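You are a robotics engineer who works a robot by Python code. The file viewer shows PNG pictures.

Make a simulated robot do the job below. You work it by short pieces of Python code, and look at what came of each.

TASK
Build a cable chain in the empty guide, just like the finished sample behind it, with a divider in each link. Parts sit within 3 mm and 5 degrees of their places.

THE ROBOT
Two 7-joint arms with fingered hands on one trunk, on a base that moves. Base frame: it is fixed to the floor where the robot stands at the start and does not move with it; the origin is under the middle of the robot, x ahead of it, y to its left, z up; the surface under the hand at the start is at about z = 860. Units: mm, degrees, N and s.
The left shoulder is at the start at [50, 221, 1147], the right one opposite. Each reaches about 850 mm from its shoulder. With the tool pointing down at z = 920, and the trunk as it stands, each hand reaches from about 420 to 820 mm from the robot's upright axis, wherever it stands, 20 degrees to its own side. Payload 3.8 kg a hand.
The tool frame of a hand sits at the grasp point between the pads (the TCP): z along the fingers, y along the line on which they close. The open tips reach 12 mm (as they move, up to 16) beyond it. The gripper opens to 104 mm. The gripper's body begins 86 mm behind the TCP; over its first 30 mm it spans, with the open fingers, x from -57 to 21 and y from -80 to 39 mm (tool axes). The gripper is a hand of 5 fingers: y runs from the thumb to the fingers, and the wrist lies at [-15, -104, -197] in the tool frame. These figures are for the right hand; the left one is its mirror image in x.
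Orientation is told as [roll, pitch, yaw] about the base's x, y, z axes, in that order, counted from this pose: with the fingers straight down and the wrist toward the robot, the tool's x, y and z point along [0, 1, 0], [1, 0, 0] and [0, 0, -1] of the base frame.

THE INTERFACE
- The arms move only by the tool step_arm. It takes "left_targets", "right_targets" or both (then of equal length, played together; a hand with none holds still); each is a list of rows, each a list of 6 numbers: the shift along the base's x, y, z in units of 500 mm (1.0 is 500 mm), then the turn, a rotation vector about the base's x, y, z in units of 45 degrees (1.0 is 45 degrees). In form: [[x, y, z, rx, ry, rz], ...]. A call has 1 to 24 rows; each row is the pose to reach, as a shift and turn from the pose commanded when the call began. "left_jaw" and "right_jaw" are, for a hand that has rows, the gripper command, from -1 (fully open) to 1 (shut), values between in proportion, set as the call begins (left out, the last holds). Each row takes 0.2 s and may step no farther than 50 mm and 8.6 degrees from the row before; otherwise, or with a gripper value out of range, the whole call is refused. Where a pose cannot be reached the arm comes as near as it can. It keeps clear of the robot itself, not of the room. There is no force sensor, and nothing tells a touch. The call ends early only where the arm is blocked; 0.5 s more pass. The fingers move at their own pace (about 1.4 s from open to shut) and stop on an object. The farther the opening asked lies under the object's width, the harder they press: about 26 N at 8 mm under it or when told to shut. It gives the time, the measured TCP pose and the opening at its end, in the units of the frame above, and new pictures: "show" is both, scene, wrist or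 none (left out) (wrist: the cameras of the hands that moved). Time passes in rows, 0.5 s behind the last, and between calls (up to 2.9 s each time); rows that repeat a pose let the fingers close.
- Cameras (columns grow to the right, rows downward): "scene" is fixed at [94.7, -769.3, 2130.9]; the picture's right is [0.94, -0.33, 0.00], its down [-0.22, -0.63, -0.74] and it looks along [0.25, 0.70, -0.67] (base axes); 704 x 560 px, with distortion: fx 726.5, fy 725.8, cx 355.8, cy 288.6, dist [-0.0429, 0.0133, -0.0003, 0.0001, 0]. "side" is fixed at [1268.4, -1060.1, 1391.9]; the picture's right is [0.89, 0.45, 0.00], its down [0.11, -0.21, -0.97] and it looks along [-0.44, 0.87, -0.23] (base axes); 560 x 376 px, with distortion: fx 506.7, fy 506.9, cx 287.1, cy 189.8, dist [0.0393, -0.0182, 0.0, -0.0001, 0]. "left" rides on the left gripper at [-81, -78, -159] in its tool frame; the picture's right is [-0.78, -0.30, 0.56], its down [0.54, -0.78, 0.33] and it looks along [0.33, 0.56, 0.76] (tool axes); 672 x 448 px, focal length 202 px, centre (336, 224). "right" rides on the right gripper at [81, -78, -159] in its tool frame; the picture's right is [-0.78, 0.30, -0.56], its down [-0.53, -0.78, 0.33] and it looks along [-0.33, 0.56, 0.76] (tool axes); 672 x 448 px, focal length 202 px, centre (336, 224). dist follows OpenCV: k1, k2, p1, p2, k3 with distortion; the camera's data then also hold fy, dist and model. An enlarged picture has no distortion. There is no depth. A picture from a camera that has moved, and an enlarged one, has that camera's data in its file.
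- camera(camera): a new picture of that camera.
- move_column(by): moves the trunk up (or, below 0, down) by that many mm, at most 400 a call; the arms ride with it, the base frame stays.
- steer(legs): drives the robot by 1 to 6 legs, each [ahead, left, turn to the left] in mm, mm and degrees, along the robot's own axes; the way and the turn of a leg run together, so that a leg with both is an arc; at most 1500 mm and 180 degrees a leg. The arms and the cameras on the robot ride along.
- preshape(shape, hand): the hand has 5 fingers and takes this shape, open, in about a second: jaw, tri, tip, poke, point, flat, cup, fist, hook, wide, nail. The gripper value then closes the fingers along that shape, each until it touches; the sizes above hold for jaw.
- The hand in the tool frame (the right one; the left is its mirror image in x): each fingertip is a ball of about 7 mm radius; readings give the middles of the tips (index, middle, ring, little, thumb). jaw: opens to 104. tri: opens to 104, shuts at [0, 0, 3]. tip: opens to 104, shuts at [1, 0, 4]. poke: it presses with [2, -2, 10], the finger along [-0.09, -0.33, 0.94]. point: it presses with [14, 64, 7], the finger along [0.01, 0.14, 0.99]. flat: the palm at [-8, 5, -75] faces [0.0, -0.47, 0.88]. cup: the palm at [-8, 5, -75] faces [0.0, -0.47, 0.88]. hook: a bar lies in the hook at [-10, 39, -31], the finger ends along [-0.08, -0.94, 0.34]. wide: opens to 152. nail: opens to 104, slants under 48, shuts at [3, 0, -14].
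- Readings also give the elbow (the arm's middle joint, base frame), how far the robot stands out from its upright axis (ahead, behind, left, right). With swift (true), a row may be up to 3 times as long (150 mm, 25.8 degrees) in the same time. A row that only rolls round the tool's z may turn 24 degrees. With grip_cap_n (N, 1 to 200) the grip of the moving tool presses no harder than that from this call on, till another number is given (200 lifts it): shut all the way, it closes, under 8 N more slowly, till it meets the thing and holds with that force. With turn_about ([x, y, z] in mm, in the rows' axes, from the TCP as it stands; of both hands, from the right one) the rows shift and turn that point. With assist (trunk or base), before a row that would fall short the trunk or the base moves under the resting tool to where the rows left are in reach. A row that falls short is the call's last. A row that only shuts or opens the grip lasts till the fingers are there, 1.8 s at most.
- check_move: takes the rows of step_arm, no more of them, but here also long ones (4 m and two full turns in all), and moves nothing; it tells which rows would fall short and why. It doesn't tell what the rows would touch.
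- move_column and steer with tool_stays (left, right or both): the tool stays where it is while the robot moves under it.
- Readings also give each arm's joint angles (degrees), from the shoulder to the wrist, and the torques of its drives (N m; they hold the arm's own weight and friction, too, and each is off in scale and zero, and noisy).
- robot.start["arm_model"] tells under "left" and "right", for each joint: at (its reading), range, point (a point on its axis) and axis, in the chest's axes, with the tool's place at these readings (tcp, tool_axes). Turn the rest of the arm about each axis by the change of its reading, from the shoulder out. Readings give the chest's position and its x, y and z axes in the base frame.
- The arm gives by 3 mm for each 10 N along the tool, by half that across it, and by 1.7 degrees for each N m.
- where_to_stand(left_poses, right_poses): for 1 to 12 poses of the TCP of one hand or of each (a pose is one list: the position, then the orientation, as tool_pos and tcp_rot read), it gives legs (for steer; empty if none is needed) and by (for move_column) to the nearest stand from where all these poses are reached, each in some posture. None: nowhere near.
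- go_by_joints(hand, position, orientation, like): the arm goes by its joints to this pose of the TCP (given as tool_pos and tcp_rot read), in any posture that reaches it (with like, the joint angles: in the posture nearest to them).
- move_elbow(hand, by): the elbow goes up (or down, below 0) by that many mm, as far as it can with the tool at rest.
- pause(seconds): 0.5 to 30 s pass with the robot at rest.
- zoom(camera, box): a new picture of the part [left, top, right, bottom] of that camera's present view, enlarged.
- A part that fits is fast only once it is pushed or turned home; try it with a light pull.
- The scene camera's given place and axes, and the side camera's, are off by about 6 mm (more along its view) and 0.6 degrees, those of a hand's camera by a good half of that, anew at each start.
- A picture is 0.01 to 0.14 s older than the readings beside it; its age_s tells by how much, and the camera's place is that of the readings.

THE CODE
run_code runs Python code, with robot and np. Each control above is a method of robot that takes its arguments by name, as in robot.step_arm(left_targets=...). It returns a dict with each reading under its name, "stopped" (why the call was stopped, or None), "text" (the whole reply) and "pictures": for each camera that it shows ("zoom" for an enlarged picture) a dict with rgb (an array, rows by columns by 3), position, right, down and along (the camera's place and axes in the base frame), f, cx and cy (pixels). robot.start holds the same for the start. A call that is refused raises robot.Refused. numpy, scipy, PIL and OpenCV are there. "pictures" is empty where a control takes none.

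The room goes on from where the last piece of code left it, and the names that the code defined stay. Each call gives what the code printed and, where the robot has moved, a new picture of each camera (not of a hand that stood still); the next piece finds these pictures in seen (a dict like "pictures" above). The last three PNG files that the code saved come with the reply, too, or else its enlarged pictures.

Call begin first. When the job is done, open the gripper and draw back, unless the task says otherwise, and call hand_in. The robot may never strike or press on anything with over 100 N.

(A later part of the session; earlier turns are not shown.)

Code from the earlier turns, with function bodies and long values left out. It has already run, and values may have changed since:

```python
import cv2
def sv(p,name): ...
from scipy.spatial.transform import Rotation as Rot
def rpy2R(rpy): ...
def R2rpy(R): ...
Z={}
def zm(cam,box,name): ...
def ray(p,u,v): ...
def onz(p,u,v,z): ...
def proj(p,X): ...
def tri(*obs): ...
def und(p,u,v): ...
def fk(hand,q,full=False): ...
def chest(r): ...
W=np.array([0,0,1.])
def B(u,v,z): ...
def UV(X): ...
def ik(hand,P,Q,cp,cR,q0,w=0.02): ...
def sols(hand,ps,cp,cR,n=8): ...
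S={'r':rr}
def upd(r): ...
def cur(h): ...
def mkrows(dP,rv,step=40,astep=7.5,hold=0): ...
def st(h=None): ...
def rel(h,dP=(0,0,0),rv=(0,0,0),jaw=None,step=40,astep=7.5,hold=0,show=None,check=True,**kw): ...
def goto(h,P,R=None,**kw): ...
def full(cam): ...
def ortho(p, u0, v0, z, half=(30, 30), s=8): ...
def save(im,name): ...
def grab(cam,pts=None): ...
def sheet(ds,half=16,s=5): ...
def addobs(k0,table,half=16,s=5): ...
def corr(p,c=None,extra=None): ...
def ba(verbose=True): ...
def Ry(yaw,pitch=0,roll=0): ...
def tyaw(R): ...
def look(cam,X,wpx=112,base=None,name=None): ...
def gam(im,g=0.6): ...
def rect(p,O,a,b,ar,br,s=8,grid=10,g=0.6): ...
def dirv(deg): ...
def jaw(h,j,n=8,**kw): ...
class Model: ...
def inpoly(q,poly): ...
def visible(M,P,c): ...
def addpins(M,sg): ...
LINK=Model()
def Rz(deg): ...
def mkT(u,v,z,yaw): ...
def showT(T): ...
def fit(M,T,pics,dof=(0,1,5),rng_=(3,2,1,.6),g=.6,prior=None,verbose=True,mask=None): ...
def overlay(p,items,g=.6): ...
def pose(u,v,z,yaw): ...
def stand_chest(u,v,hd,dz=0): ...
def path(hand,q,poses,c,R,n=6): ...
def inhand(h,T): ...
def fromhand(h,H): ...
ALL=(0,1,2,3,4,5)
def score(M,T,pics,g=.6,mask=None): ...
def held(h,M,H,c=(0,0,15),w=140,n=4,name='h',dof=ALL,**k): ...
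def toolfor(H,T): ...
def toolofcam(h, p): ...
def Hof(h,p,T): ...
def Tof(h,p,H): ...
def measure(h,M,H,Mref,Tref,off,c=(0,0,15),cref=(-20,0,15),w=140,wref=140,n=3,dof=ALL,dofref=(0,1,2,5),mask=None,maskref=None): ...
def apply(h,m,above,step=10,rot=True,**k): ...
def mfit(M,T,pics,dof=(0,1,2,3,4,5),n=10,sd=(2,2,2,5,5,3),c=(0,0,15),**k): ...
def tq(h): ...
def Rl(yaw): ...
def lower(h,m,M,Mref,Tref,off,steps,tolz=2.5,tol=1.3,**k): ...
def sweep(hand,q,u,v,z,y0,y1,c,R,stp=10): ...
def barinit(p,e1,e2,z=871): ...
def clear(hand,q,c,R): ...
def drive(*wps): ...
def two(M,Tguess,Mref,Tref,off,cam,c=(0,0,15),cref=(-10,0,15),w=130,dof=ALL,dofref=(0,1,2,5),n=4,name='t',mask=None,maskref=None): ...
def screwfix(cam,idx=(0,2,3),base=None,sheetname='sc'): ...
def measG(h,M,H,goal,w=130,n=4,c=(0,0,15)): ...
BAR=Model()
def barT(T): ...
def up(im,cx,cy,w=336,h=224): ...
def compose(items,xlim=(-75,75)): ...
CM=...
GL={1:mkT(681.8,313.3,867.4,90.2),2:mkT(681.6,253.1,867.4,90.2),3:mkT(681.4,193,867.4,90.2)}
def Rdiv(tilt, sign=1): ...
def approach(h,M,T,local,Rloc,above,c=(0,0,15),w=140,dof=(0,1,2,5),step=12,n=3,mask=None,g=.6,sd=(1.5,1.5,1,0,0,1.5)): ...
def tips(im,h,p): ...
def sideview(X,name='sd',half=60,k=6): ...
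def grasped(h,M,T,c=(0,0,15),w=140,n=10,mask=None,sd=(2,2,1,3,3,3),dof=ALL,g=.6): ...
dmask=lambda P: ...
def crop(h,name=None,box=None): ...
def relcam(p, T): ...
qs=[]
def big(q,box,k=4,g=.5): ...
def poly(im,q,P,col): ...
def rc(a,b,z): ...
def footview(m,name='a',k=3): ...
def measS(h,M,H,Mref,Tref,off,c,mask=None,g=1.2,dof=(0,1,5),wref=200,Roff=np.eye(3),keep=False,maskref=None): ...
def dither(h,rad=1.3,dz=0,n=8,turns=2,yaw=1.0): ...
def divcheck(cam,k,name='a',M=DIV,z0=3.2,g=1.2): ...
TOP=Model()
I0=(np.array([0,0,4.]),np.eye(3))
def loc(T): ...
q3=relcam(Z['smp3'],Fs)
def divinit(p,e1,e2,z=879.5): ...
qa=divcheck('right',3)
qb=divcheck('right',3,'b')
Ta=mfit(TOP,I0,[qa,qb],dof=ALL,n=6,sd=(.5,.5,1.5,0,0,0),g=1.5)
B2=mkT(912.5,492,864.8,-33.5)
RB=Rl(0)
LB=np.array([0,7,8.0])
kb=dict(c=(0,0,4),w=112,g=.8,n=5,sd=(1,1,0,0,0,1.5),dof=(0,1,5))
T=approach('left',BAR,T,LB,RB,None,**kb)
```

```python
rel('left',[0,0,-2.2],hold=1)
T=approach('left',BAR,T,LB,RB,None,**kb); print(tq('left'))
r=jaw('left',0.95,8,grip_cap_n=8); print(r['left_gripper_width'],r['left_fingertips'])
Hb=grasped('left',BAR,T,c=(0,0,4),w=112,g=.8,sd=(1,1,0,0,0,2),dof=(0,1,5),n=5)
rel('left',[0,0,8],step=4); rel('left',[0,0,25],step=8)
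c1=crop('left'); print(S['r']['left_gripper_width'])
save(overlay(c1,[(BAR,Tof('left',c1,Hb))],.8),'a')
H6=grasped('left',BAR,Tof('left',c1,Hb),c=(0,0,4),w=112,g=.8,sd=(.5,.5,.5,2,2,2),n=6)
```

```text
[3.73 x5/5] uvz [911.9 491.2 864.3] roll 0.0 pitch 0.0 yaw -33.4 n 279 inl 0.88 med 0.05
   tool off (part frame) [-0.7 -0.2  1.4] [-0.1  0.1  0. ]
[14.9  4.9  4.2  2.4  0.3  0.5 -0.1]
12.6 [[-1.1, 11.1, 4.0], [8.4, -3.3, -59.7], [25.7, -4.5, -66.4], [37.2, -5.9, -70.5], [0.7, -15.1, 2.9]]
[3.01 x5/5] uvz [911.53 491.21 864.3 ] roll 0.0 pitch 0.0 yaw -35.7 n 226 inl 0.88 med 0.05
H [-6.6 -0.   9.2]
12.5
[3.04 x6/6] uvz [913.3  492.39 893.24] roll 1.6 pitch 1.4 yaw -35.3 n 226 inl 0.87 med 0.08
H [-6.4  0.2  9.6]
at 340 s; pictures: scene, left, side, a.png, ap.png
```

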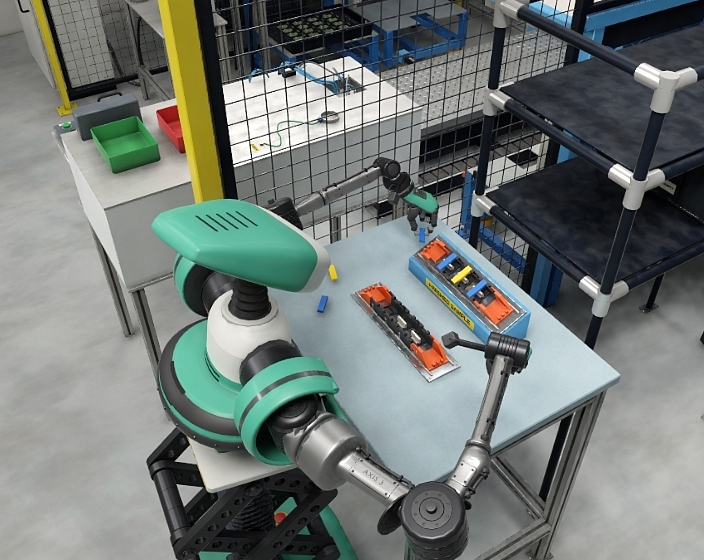

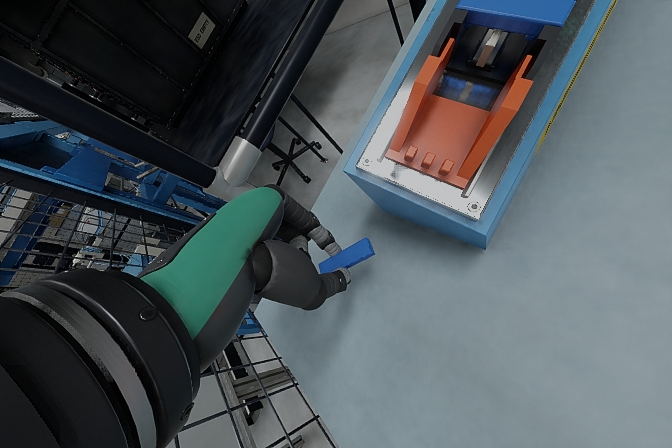

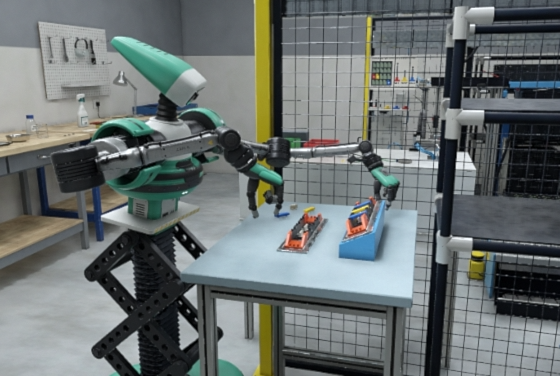

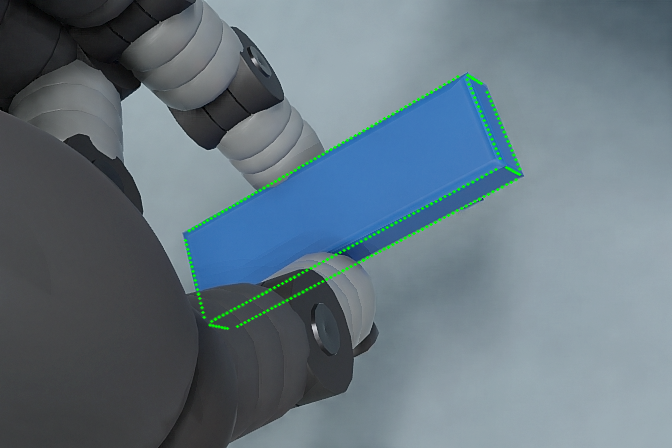

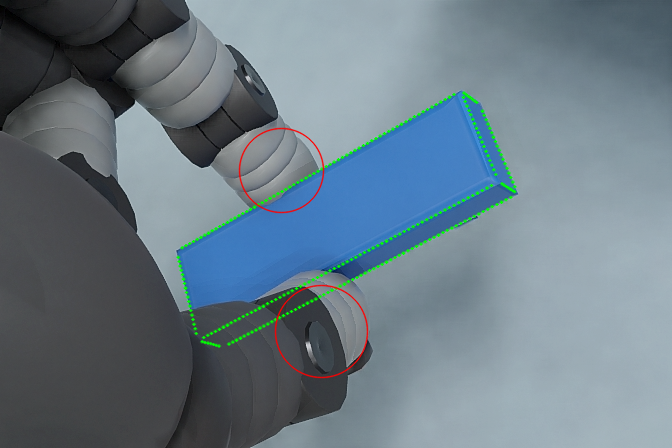

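```python
rel('left',[0,0,60],step=15)
for (u,v,z,y) in [(860,490,1040,-35),(800,360,1045,-50),(750,250,1030,-70),(700,200,990,-88)]:
    goto('left',B(u,v,z),Ry(y),step=25,astep=6); st('left')
    e=UV(S['r']['left_elbow'])
    if e[1]>612: print('elbow near'); break
R180=Rot.from_euler('z',180,degrees=True).as_matrix()
Hb=grasped('left',BAR,fromhand('left',Hb),c=(0,0,4),w=112,g=.8,sd=(1,1,0,0,0,2),dof=(0,1,5),n=6)
```

```text
left uvz [ 859.1  488.8 1039.7] rpy [  0.3  -0.1 -35. ] w 11.7 q [ 76.  59. -42.  72.  84. -80. -23.] elb [ 477.  588. 1113.]
left uvz [ 801.6  360.6 1044.4] rpy [ -0.3   0.1 -50. ] w 11.7 q [ 75.  58. -44.  91.  88. -81. -16.] elb [ 479.  580. 1106.]
left uvz [ 749.9  250.6 1029.7] rpy [  0.2   0.  -69.7] w 11.5 q [ 74.  49. -46. 100.  90. -82. -20.] elb [ 505.  551. 1083.]
left uvz [699.1 201.  989.8] rpy [ -0.1   0.  -88.3] w 11.5 q [ 70.  45. -49. 104.  94. -82. -31.] elb [ 509.  534. 1063.]
[1.72 x1/6] uvz [691.96 198.8  980.58] roll -0.0 pitch -0.0 yaw -91.4 n 136 inl 0.67 med 0.18
H [-7.7 -0.5  9. ]
at 346 s; pictures: scene, left, side, ap.png
```

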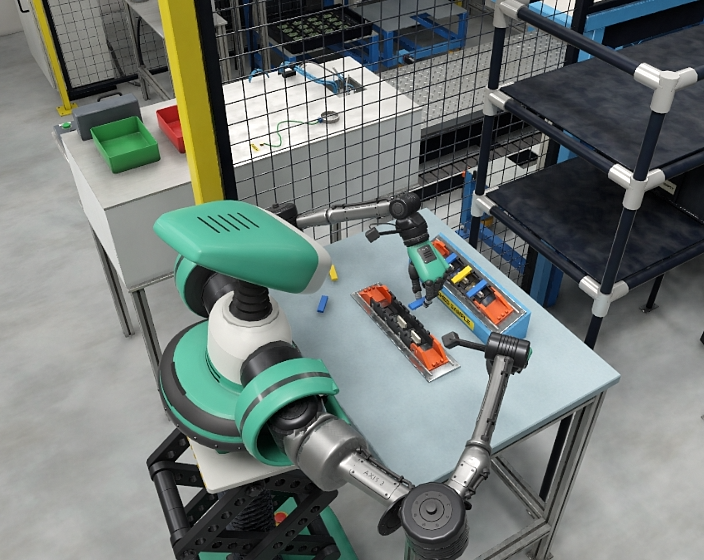

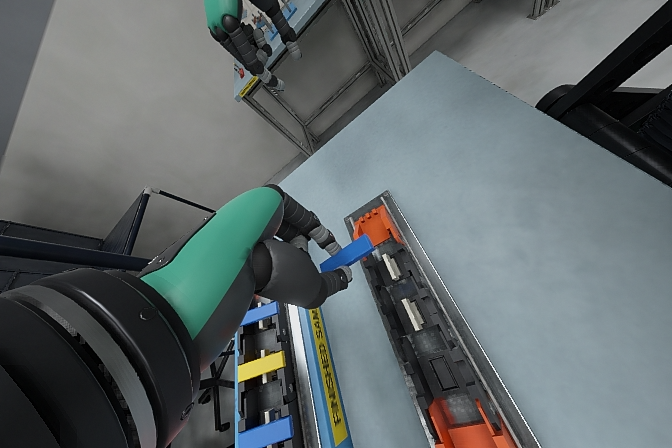

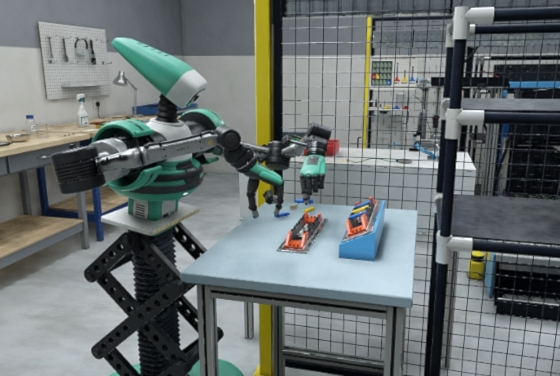

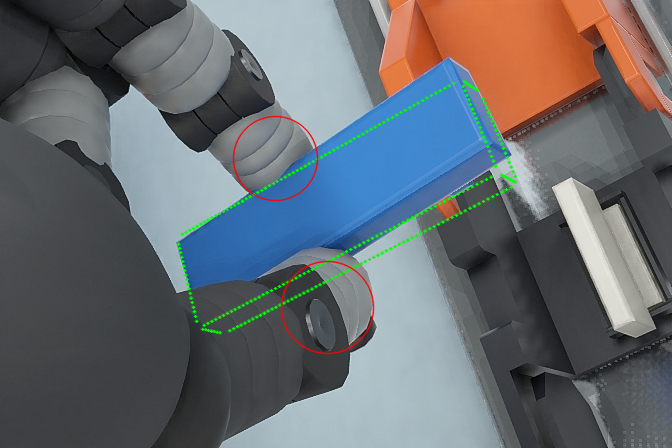

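```python
T0=fromhand('left',Hb)
pl=look('left',T0[0]+W*4,112); pr=look('right',T0[0]+W*4,112); ps=look('side',T0[0],93,name='sd')
Tl=mfit(BAR,T0,[pl],n=20,sd=(1.5,1.5,1.5,4,4,5),c=(0,7,4),g=.8); print(Hof('left',pl,Tl)[0])
Tr=mfit(BAR,Tl,[pr],n=20,sd=(1.5,1.5,1.5,4,4,4),c=(0,7,4),g=.8)
save(np.hstack([overlay(pl,[(BAR,Tl)],.8),overlay(pr,[(BAR,Tr)],.8)]),'a'); print(S['r']['left_fingertips'])
```

```text
[3.02 x1/20] uvz [691.6  197.27 980.71] roll 0.9 pitch 3.5 yaw -85.6 n 220 inl 0.93 med 0.06
[-8.1  1.   8.9]
[3.31 x7/20] uvz [693.24 202.42 979.1 ] roll 0.3 pitch 1.7 yaw -87.0 n 226 inl 0.78 med 0.10
[[-1.6, 12.5, 3.7], [7.7, -1.6, -58.8], [25.7, -4.5, -66.4], [37.2, -5.9, -70.5], [-1.8, -14.3, 3.1]]
at 346 s; pictures: sd.png, a.png
```

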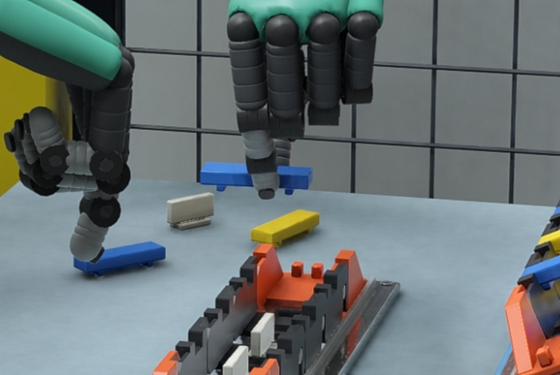

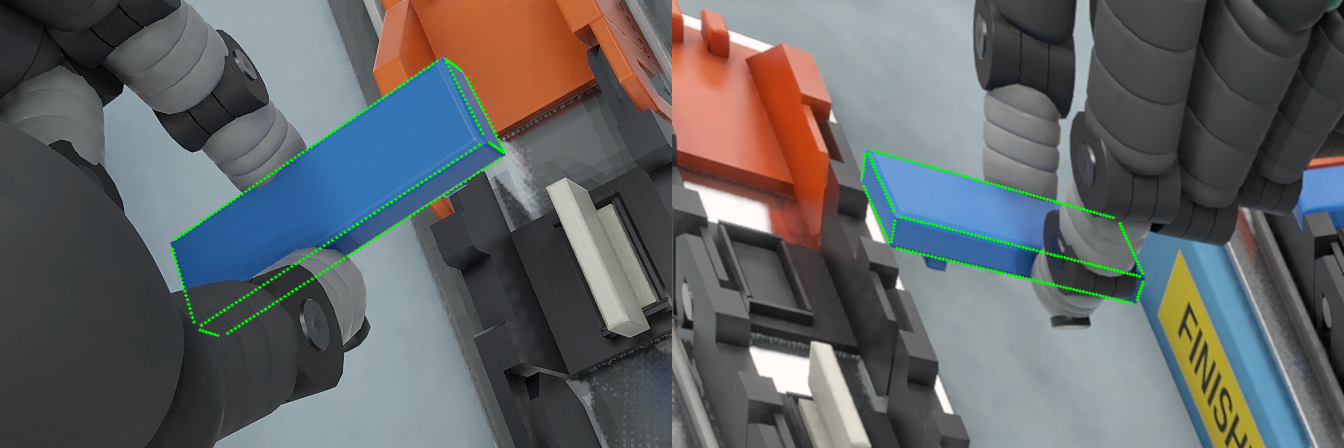

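```python
Tb=mfit(BAR,(np.array([0,0,23.]),np.eye(3)),[qs[1],qs[2],q3],dof=(0,1,2),n=6,sd=(.5,.5,1,0,0,0),c=(0,0,4),g=.8,mask=lambda P:P[:,2]>6.5); print(loc(Tb))
ZB=float(Tb[0][2]); OB=(0,0,ZB)
Tl=mfit(BAR,(Tl[0],Rz(-86)),[pl],n=8,sd=(1,1,0,0,0,2),c=(0,7,4),g=.8,dof=(0,1,5)); Hb=Hof('left',pl,Tl)
def measS(h,M,H,Mref,Tref,off,c,mask=None,g=1.2,dof=(0,1,5),wref=200,Roff=np.eye(3),sdy=1.5,n=5):
    b=full(h); T0=Tof(h,corr(b),H); p=look(h,T0[0]+T0[1]@np.array(c),112,base=b); T0=Tof(h,p,H)
    T=mfit(M,T0,[p],dof=dof,n=n,sd=(.7,.7,0,0,0,sdy),c=c,g=g,mask=mask); H2=Hof(h,p,T)
    p2=look(h,Tref[0]+Tref[1]@np.array([0,0,15]),wref,base=b)
    F=mfit(Mref,Tref,[p2],dof=(0,1,2,5),n=4,sd=(1,1,1,1,1,.5))
    F=Tof(h,p,Hof(h,p2,F))
    F=fit(LINK,F,[p],dof=(0,1),rng_=(1,.7,.5),g=.45)
    G=(F[0]+F[1]@np.array(off,float),F[1]@Roff)
    d=UV(G[0]-T[0]); rv=Rot.from_matrix(G[1]@T[1].T).as_rotvec()
    print('H',H2[0].round(2),'slip',(H2[0]-H[0]).round(2),np.degrees(Rot.from_matrix(H2[1]@H[1].T).as_rotvec()).round(1),'| to go uvz',np.array2string(d,precision=2),'rot',np.degrees(UV(rv)).round(1))
    save(np.hstack([overlay(p,[(M,T)],.8),overlay(p,[(LINK,F)],.45)]),'m')
    return dict(T=T,H=H2,F=F,G=G,d=d,rv=rv,p=p,p2=p2,tool=toolofcam(h,p))
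kB=dict(c=(0,0,4),g=.8,Roff=R180,sdy=3,n=10)
P,R=toolfor(Hb,(GL[3][0]+W*ZB,GL[3][1]@R180))
goto('left',P+W*30,R,step=12); st('left')
m=measS('left',BAR,Hb,CM[3],GL[3],OB,**kB)
apply('left',m,15,step=5)
m=measS('left',BAR,m['H'],CM[3],GL[3],OB,**kB)
```

```text
[4.00 x6/6] uvz [ 0.06  0.05 23.05] roll 0.0 pitch 0.0 yaw -11.7 n 516 inl 0.79 med 0.07
[ 0.05  0.07 23.05] [0. 0. 0.]
[2.95 x7/8] uvz [691.45 197.08 980.71] roll 0.0 pitch 0.0 yaw -85.9 n 217 inl 0.88 med 0.10
left uvz [688.9 192.2 929.5] rpy [ -0.1   0.  -92.5] w 14.3 q [ 63.  45. -51. 104.  92. -78. -38.] elb [ 501.  535. 1041.]
[3.00 x10/10] uvz [682.9  189.75 921.33] roll 0.1 pitch 0.1 yaw -92.5 n 228 inl 0.87 med 0.10
[2.88 x1/4] uvz [682.54 191.45 869.14] roll 0.0 pitch 0.0 yaw 89.5 n 1631 inl 0.70 med 0.13
uvz [682.64 191.47 869.15] roll 0.0 pitch 0.0 yaw 89.5 n 704 inl 0.85 med 0.11
H [-7.1  0.7  8.9] slip [ 1.1 -0.5 -0. ] [-0.   0.   2.5] | to go uvz [ -0.27   1.72 -29.13] rot [-0.1  0.1  2. ]
[3.03 x9/10] uvz [681.88 194.34 907.01] roll -0.1 pitch 0.1 yaw -90.8 n 222 inl 0.89 med 0.07
[2.56 x4/4] uvz [681.47 193.02 867.94] roll 0.0 pitch 0.0 yaw 89.6 n 1473 inl 0.70 med 0.13
uvz [681.55 193.01 867.94] roll -0.0 pitch 0.0 yaw 89.6 n 617 inl 0.85 med 0.09
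H [-7.1  0.6  8.9] slip [ 0.  -0.1  0. ] [0.  0.  0.3] | to go uvz [ -0.33  -1.33 -16.02] rot [-0.1 -0.1  0.3]
at 349 s; pictures: scene, left, side, m.png
```

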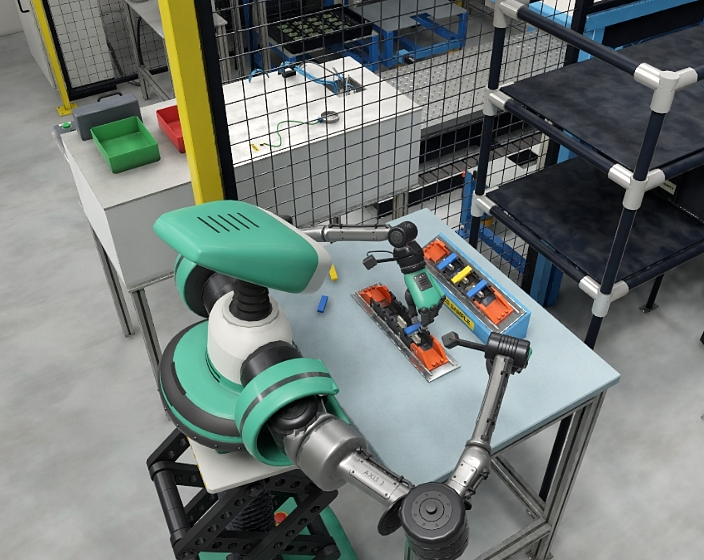

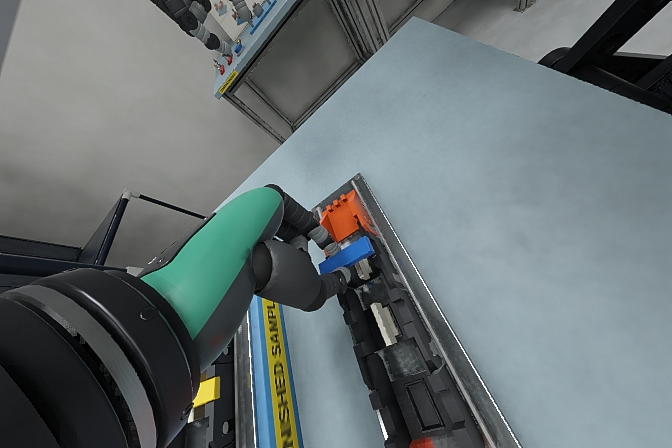

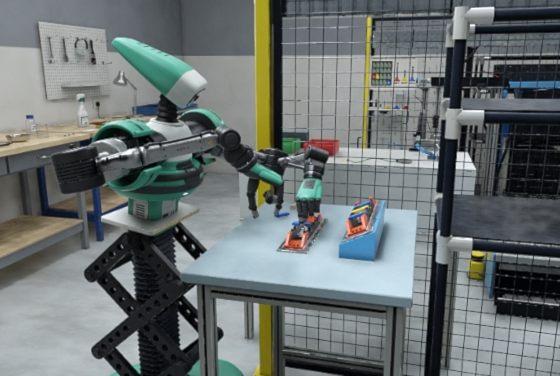

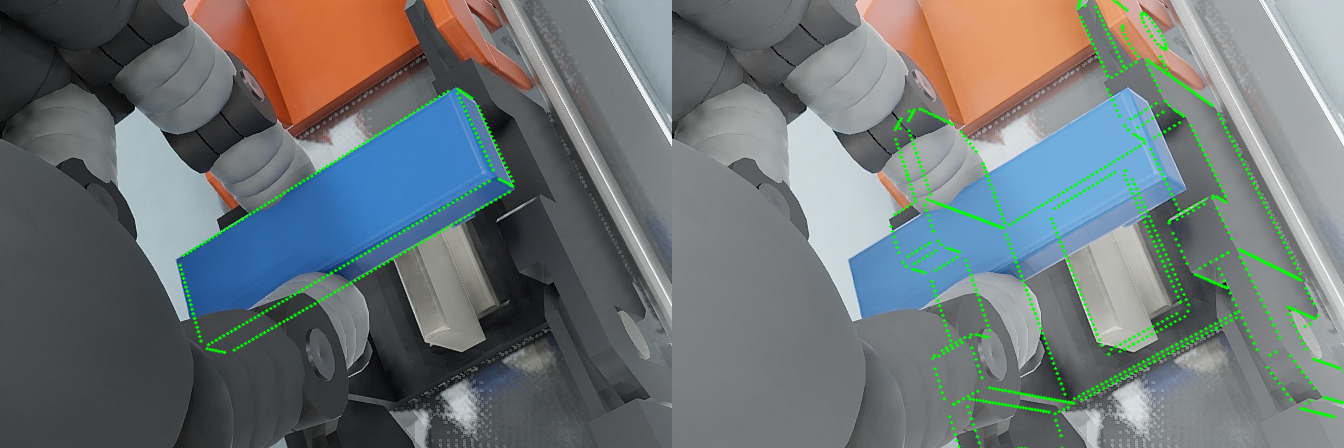

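```python
for ab in (9.5,8.5):
    m['rv']=m['rv']*.6; apply('left',m,ab,step=3); m=measS('left',BAR,m['H'],CM[3],GL[3],OB,**kB)
if np.abs(m['d'][:2]).max()<1.0:
    apply('left',m,4,step=1.5,rot=False); m=measS('left',BAR,m['H'],CM[3],GL[3],OB,**kB); print(tq('left'))
```

```text
[3.01 x9/10] uvz [684.38 191.58 900.89] roll 0.1 pitch -0.0 yaw -90.8 n 224 inl 0.84 med 0.11
[2.07 x1/4] uvz [682.45 192.56 867.99] roll 0.0 pitch 0.0 yaw 90.4 n 1182 inl 0.69 med 0.16
uvz [682.4  192.66 867.99] roll 0.0 pitch 0.0 yaw 90.4 n 421 inl 0.68 med 0.15
H [-7.1  0.7  8.9] slip [-0.   0.1 -0. ] [-0.  -0.   0.1] | to go uvz [-1.98  1.08 -9.85] rot [0.  0.1 1.3]
[3.04 x4/10] uvz [679.43 193.64 897.53] roll -0.2 pitch 0.0 yaw -90.1 n 228 inl 0.84 med 0.11
[2.45 x1/4] uvz [681.19 193.18 866.03] roll 0.0 pitch 0.0 yaw 89.6 n 1407 inl 0.68 med 0.13
uvz [681.21 193.25 866.03] roll 0.0 pitch 0.0 yaw 89.6 n 561 inl 0.81 med 0.08
H [-7.1  0.7  8.9] slip [0.  0.1 0. ] [ 0.  -0.   0.3] | to go uvz [ 1.78 -0.4  -8.45] rot [-0.  -0.2 -0.2]
at 350 s; pictures: scene, left, side, m.png
```

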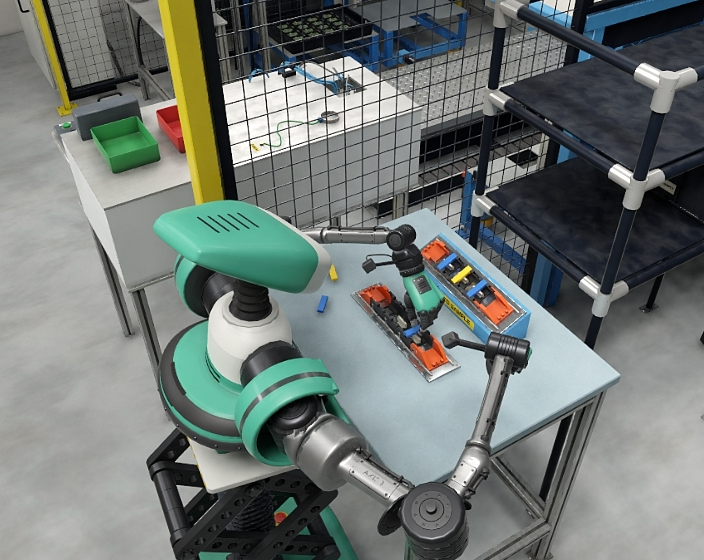

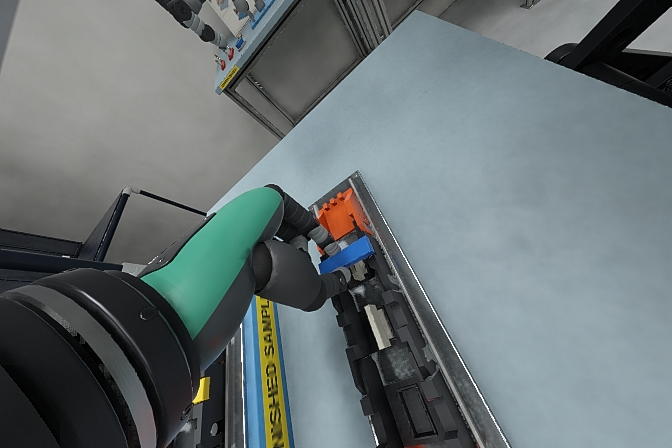

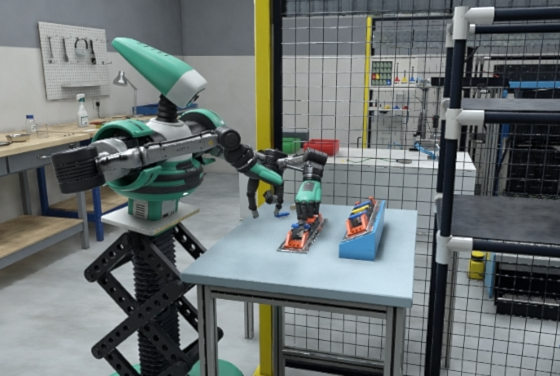

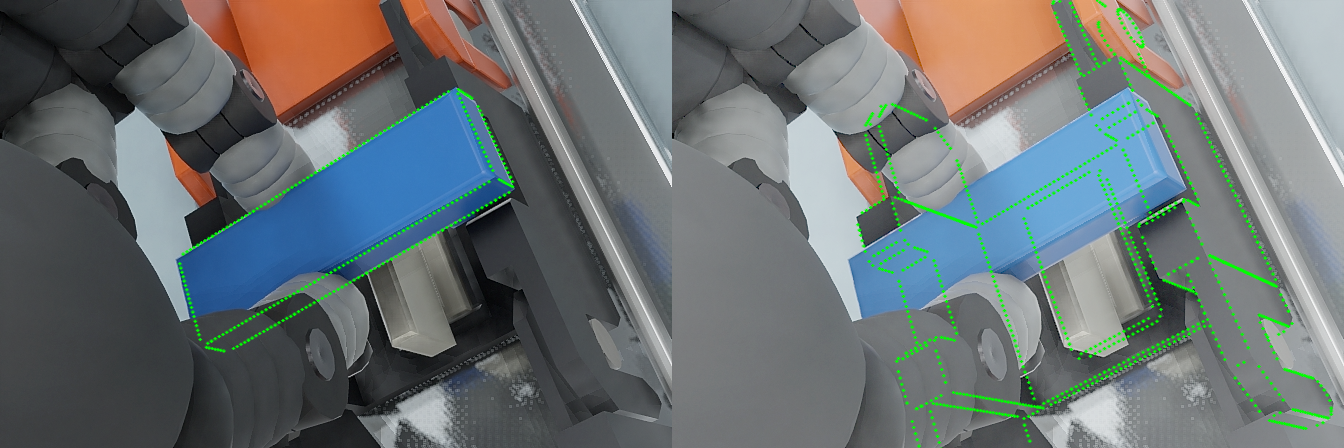

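```python
def nudge(h,m,above,gain=.55,step=2,rg=.5):
    d=m['d'].copy(); dP=B(d[0]*gain,d[1]*gain,d[2]+above)
    rv=W*(m['rv']@W)*rg
    dR=Rot.from_rotvec(rv).as_matrix(); arm=m['tool'][0]-m['T'][0]
    return rel(h,dP+dR@arm-arm,rv,step=step,hold=1)
def second(cam,M,m,Mref,k,off,Roff,c=(0,0,4),g=.8):
    b=full(cam); p=look(cam,GL[k][0]+W*25,112,base=b)
    F=mfit(Mref,GL[k],[p],dof=(0,1,2,5),n=8,sd=(1.2,1.2,1.2,1,1,.5))
    T0=(F[0]+F[1]@(m['F'][1].T@(m['T'][0]-m['F'][0])),F[1]@m['F'][1].T@m['T'][1])
    q=relcam(p,F); q1=relcam(m['p'],m['F'])
    Tl=(F[1].T@(T0[0]-F[0]),F[1].T@T0[1])
    T=mfit(M,Tl,[q,q1],dof=ALL,n=6,sd=(.7,.7,.7,1,1,1),c=c,g=g); print('in link frame',loc(T))
    save(np.hstack([overlay(q,[(M,T),(Mref,(np.zeros(3),np.eye(3)))],.6),overlay(q1,[(M,T)],.6)]),'s2'); return T
nudge('left',m,8.5); m=measS('left',BAR,m['H'],CM[3],GL[3],OB,**kB)
T2=second('right',BAR,m,CM[3],3,OB,R180)
```

```text
[3.03 x10/10] uvz [681.87 192.63 899.8 ] roll -0.2 pitch 0.0 yaw -90.1 n 227 inl 0.86 med 0.10
[2.39 x4/4] uvz [681.96 192.97 869.2 ] roll 0.0 pitch 0.0 yaw 89.3 n 1407 inl 0.65 med 0.16
uvz [682.2 193.  869.2] roll -0.0 pitch 0.0 yaw 89.3 n 575 inl 0.80 med 0.13
H [-7.1  0.7  8.9] slip [-0. -0. -0.] [-0.   0.  -0.1] | to go uvz [ 0.33  0.38 -7.55] rot [-0.  -0.2 -0.6]
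[2.80 x3/8] uvz [682.26 192.97 867.04] roll 0.0 pitch 0.0 yaw 89.5 n 1459 inl 0.68 med 0.17
[2.66 x2/6] uvz [-0.5  -0.12 29.92] roll 2.0 pitch 4.3 yaw 169.6 n 386 inl 0.79 med 0.10
in link frame [-0.47 -0.22 29.92] [   2.     4.3 -178.8]
at 351 s; pictures: scene, side, m.png, s2.png
```

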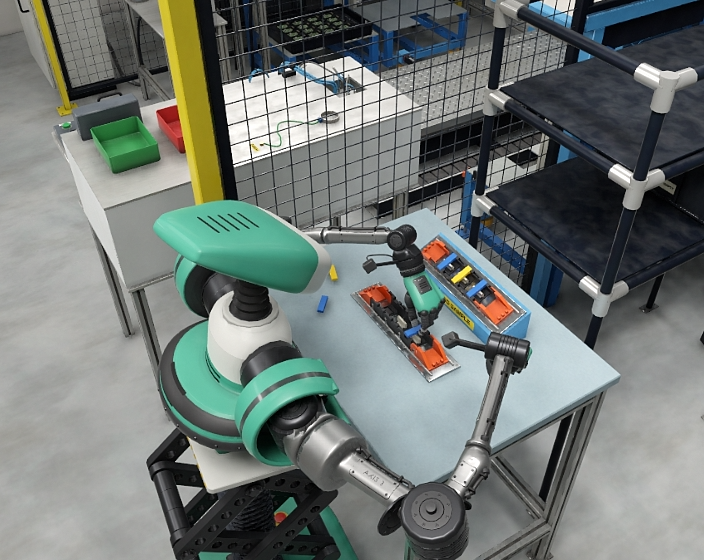

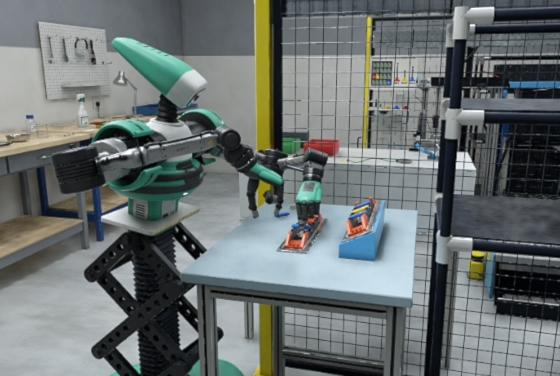

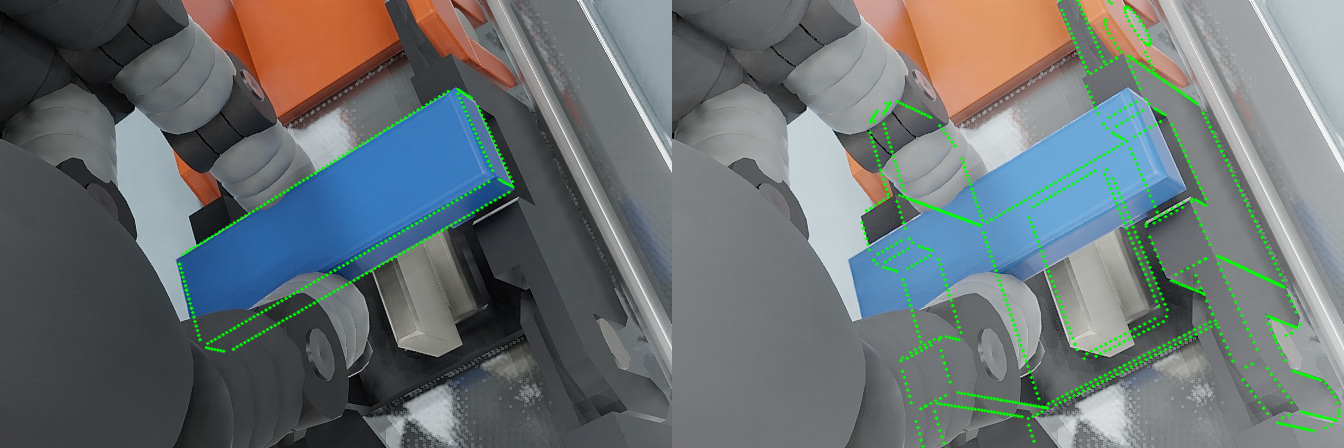

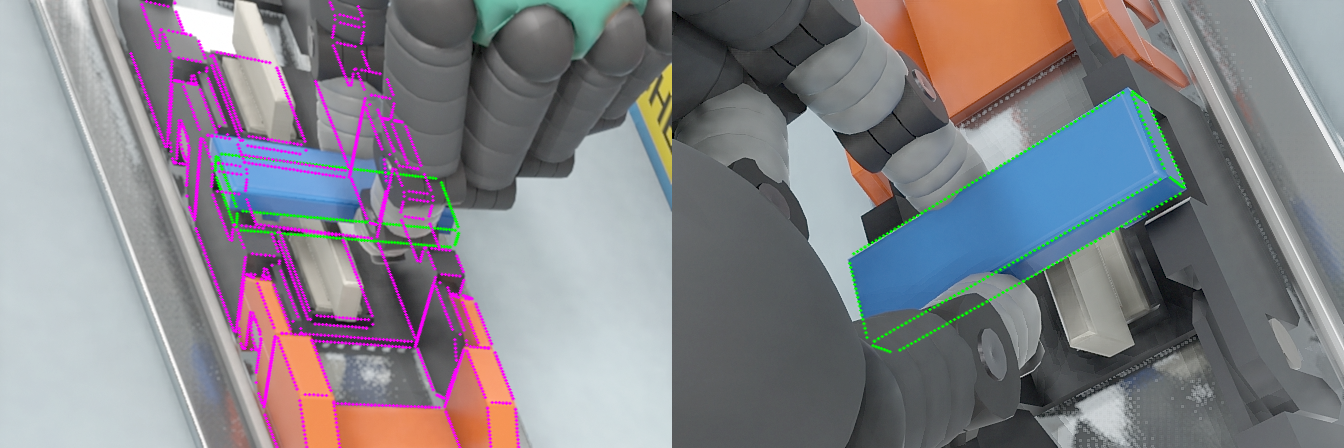

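```python
def second(cam,M,m,Mref,k,c=(0,0,4),g=.8,dof=ALL):
    b=full(cam); p=look(cam,GL[k][0]+W*25,112,base=b)
    F=mfit(Mref,GL[k],[p],dof=(0,1,2,5),n=8,sd=(1.2,1.2,1.2,1,1,.5))
    q=relcam(p,F); q1=relcam(m['p'],m['F'])
    Tl=(m['F'][1].T@(m['T'][0]-m['F'][0]),m['F'][1].T@m['T'][1])
    d=q1['position']-Tl[0]; d/=np.linalg.norm(d); best=[]
    for s in np.arange(-7,7.1,1):
        T1=fit(M,(Tl[0]+d*s,Tl[1]),[q,q1],dof=dof,rng_=(1.5,1,.6),g=g,verbose=False); best.append((score(M,T1,[q],g)+score(M,T1,[q1],g),s,T1))
    best.sort(key=lambda a:-a[0]); T=fit(M,best[0][2],[q,q1],dof=dof,rng_=(1,.6),g=g); print([(round(a,2),s) for a,s,_ in best[:4]],'in link frame',loc(T))
    save(np.hstack([overlay(q,[(M,T)],.6),overlay(q1,[(M,T)],.6)]),'s2'); return T
T2=second('right',BAR,m,CM[3],3)
p=look('side',GL[3][0]+W*30,93); save(cv2.resize(p['rgb'][100:300,150:450],None,fx=3.5,fy=3.5,interpolation=cv2.INTER_CUBIC),'sd')
```

```text
[2.74 x5/8] uvz [682.28 193.02 866.97] roll 0.0 pitch 0.0 yaw 89.5 n 1446 inl 0.69 med 0.16
uvz [ 1.24  0.9  33.31] roll 0.2 pitch 1.2 yaw 169.4 n 472 inl 0.79 med 0.12
[(np.float64(6.35), np.float64(3.0)), (np.float64(6.35), np.float64(4.0)), (np.float64(6.33), np.float64(2.0)), (np.float64(5.56), np.float64(5.0))] in link frame [ 1.03  1.13 33.31] [   0.2    1.2 -178.9]
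at 351 s; pictures: s2.png, sd.png
```

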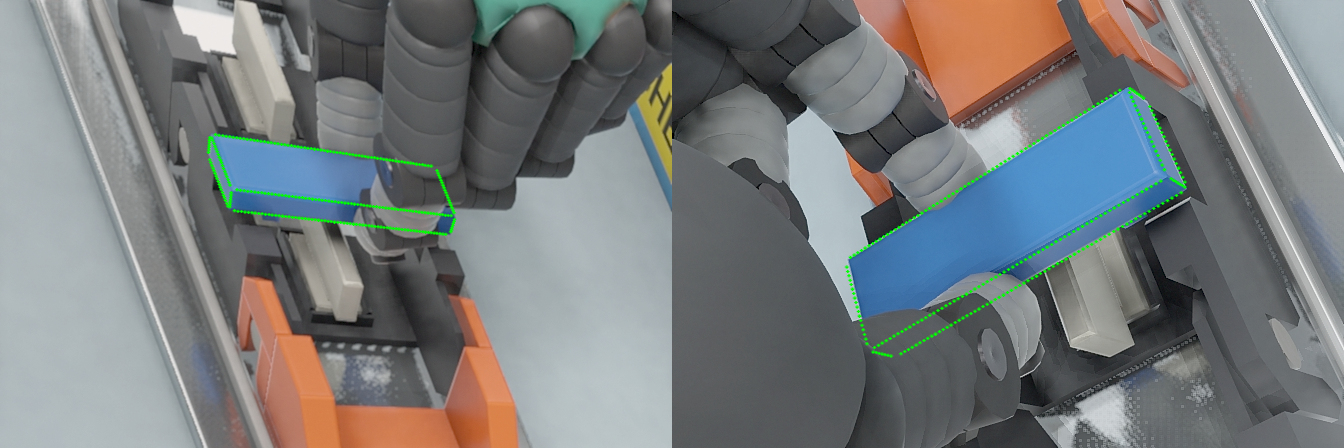

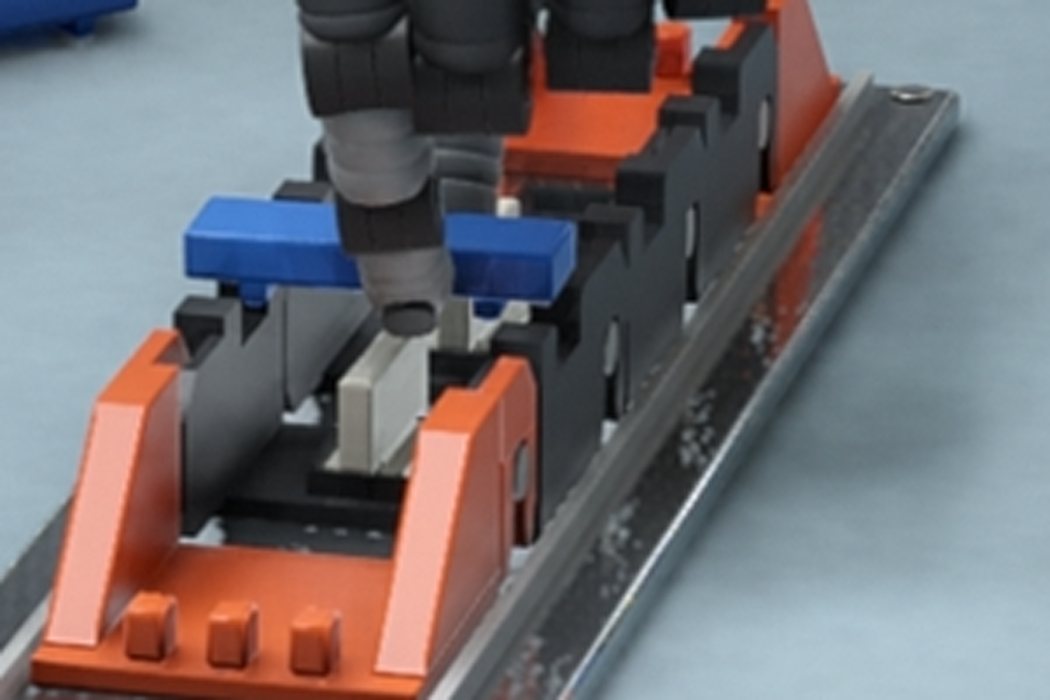

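```python
def setH(h,m,T2):
    Tw=(m['F'][0]+m['F'][1]@T2[0],m['F'][1]@T2[1]); m=dict(m); m['H']=Hof(h,m['p'],Tw); m['T']=Tw
    m['d']=UV(m['G'][0]-Tw[0]); m['rv']=Rot.from_matrix(m['G'][1]@Tw[1].T).as_rotvec(); print('H',m['H'][0],'d',m['d']); return m
m=setH('left',m,T2)
nudge('left',m,8.3,gain=.7); m=measS('left',BAR,m['H'],CM[3],GL[3],OB,**kB)
if np.abs(m['d'][:2]).max()<1.0:
    nudge('left',m,4,gain=.5,step=1.5); m=measS('left',BAR,m['H'],CM[3],GL[3],OB,**kB); print(tq('left'))
T2=second('right',BAR,m,CM[3],3)
```

```text
H [-7.9 -0.7  6.2] d [  1.1  -1.  -10.3]
[3.06 x7/10] uvz [681.26 193.76 898.61] roll 0.2 pitch 1.2 yaw -90.1 n 223 inl 0.78 med 0.13
[2.48 x4/4] uvz [680.77 193.25 867.04] roll 0.0 pitch 0.0 yaw 89.4 n 1433 inl 0.64 med 0.16
uvz [680.99 193.18 867.03] roll 0.0 pitch -0.0 yaw 89.4 n 552 inl 0.77 med 0.14
H [-7.8 -0.7  6.2] slip [0. 0. 0.] [ 0. -0.  0.] | to go uvz [-0.27 -0.58 -8.52] rot [-1.2  0.2 -0.5]
[2.89 x7/10] uvz [682.87 191.74 895.81] roll 0.3 pitch 1.2 yaw -89.4 n 220 inl 0.80 med 0.13
[2.44 x1/4] uvz [682.38 191.36 868.67] roll 0.0 pitch 0.0 yaw 89.4 n 1434 inl 0.64 med 0.16
uvz [682.56 191.6  868.67] roll -0.0 pitch 0.0 yaw 89.4 n 556 inl 0.73 med 0.15
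H [-7.6 -0.4  6.2] slip [ 0.2  0.3 -0. ] [-0.   0.  -1.1] | to go uvz [-0.31 -0.14 -4.09] rot [-1.2  0.3 -1.1]
[14.1  1.7  6.7  1.5  0.5  0.6 -0.2]
[2.73 x4/8] uvz [682.36 193.47 866.69] roll 0.0 pitch 0.0 yaw 89.6 n 1437 inl 0.70 med 0.15
uvz [ 0.23 -0.05 27.32] roll -1.3 pitch 1.5 yaw 168.8 n 446 inl 0.78 med 0.13
[(np.float64(6.05), np.float64(0.0)), (np.float64(6.02), np.float64(-1.0)), (np.float64(5.83), np.float64(1.0)), (np.float64(5.82), np.float64(2.0))] in link frame [ 0.24  0.   27.32] [  -1.3    1.5 -179.6]
at 353 s; pictures: scene, left, side, m.png, s2.png
```

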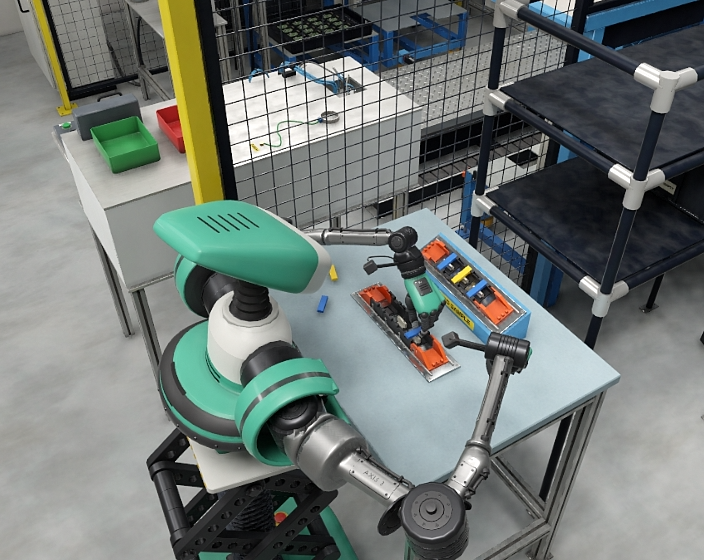

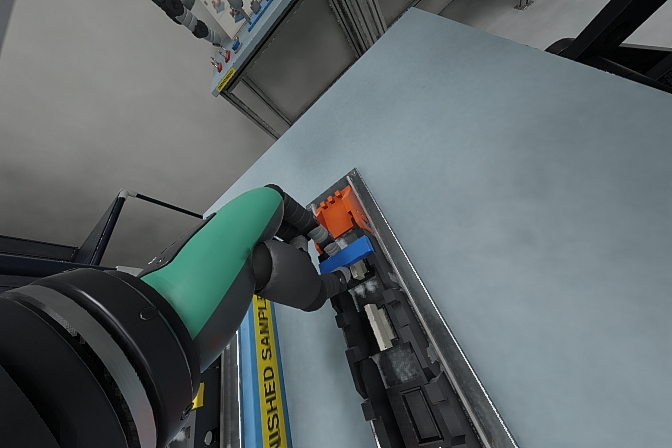

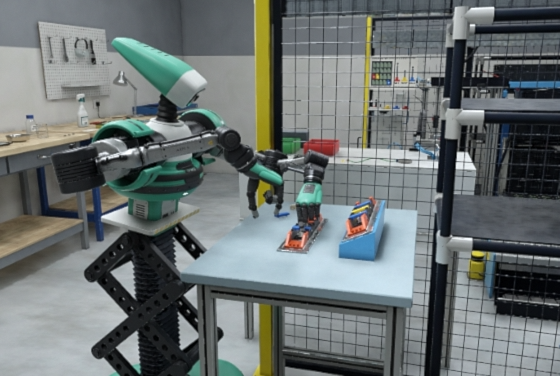

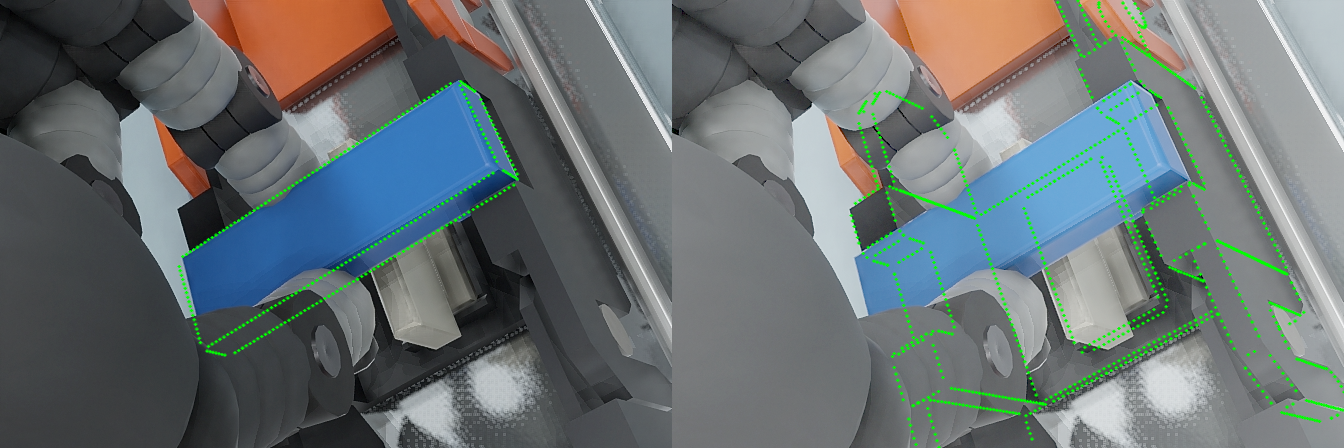

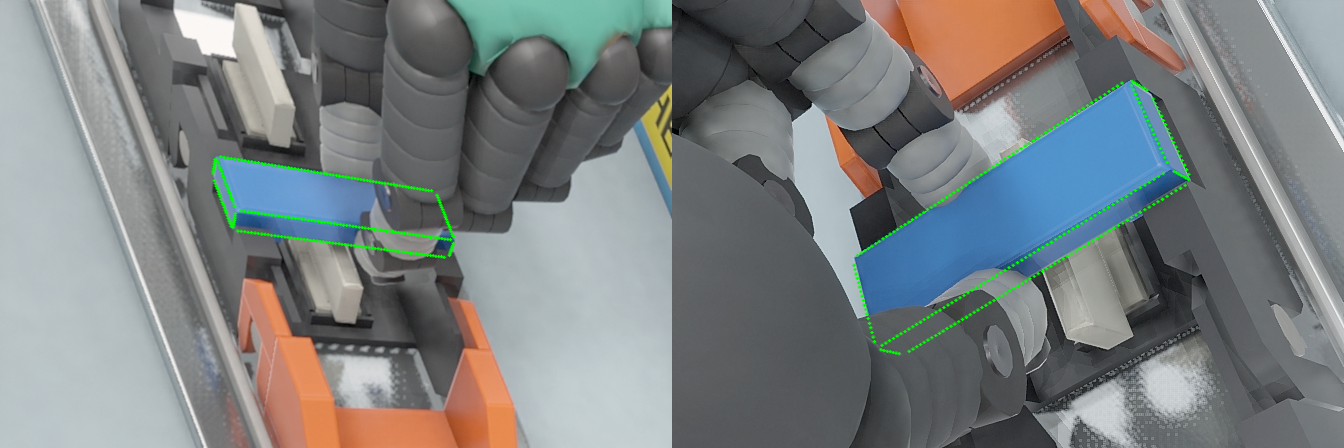

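```python
rel('left',[0,0,-3.5],step=1,hold=1); m=measS('left',BAR,m['H'],CM[3],GL[3],OB,**kB); print(tq('left'))
T2=second('right',BAR,m,CM[3],3)
```

```text
[2.84 x10/10] uvz [682.21 192.82 891.46] roll 0.2 pitch 1.2 yaw -90.3 n 216 inl 0.78 med 0.13
[2.48 x3/4] uvz [682.5  192.56 867.65] roll 0.0 pitch 0.0 yaw 89.3 n 1408 inl 0.78 med 0.13
uvz [682.55 192.61 867.66] roll 0.0 pitch 0.0 yaw 89.3 n 577 inl 0.84 med 0.09
H [-7.7 -0.6  6.2] slip [-0.  -0.2 -0. ] [ 0.  -0.   0.8] | to go uvz [ 0.34 -0.21 -0.75] rot [-1.2  0.2 -0.4]
[13.7  2.2  6.7  2.   0.5  0.6 -0.1]
[2.77 x3/8] uvz [682.05 192.88 867.16] roll 0.0 pitch 0.0 yaw 89.6 n 1488 inl 0.77 med 0.12
uvz [ 0.19  0.41 23.47] roll -0.4 pitch 1.6 yaw 168.4 n 420 inl 0.81 med 0.12
[(np.float64(5.84), np.float64(-1.0)), (np.float64(5.83), np.float64(0.0)), (np.float64(5.82), np.float64(1.0)), (np.float64(5.82), np.float64(-2.0))] in link frame [ 0.1   0.44 23.47] [  -0.4    1.6 -180. ]
at 354 s; pictures: scene, left, side, m.png, s2.png
```

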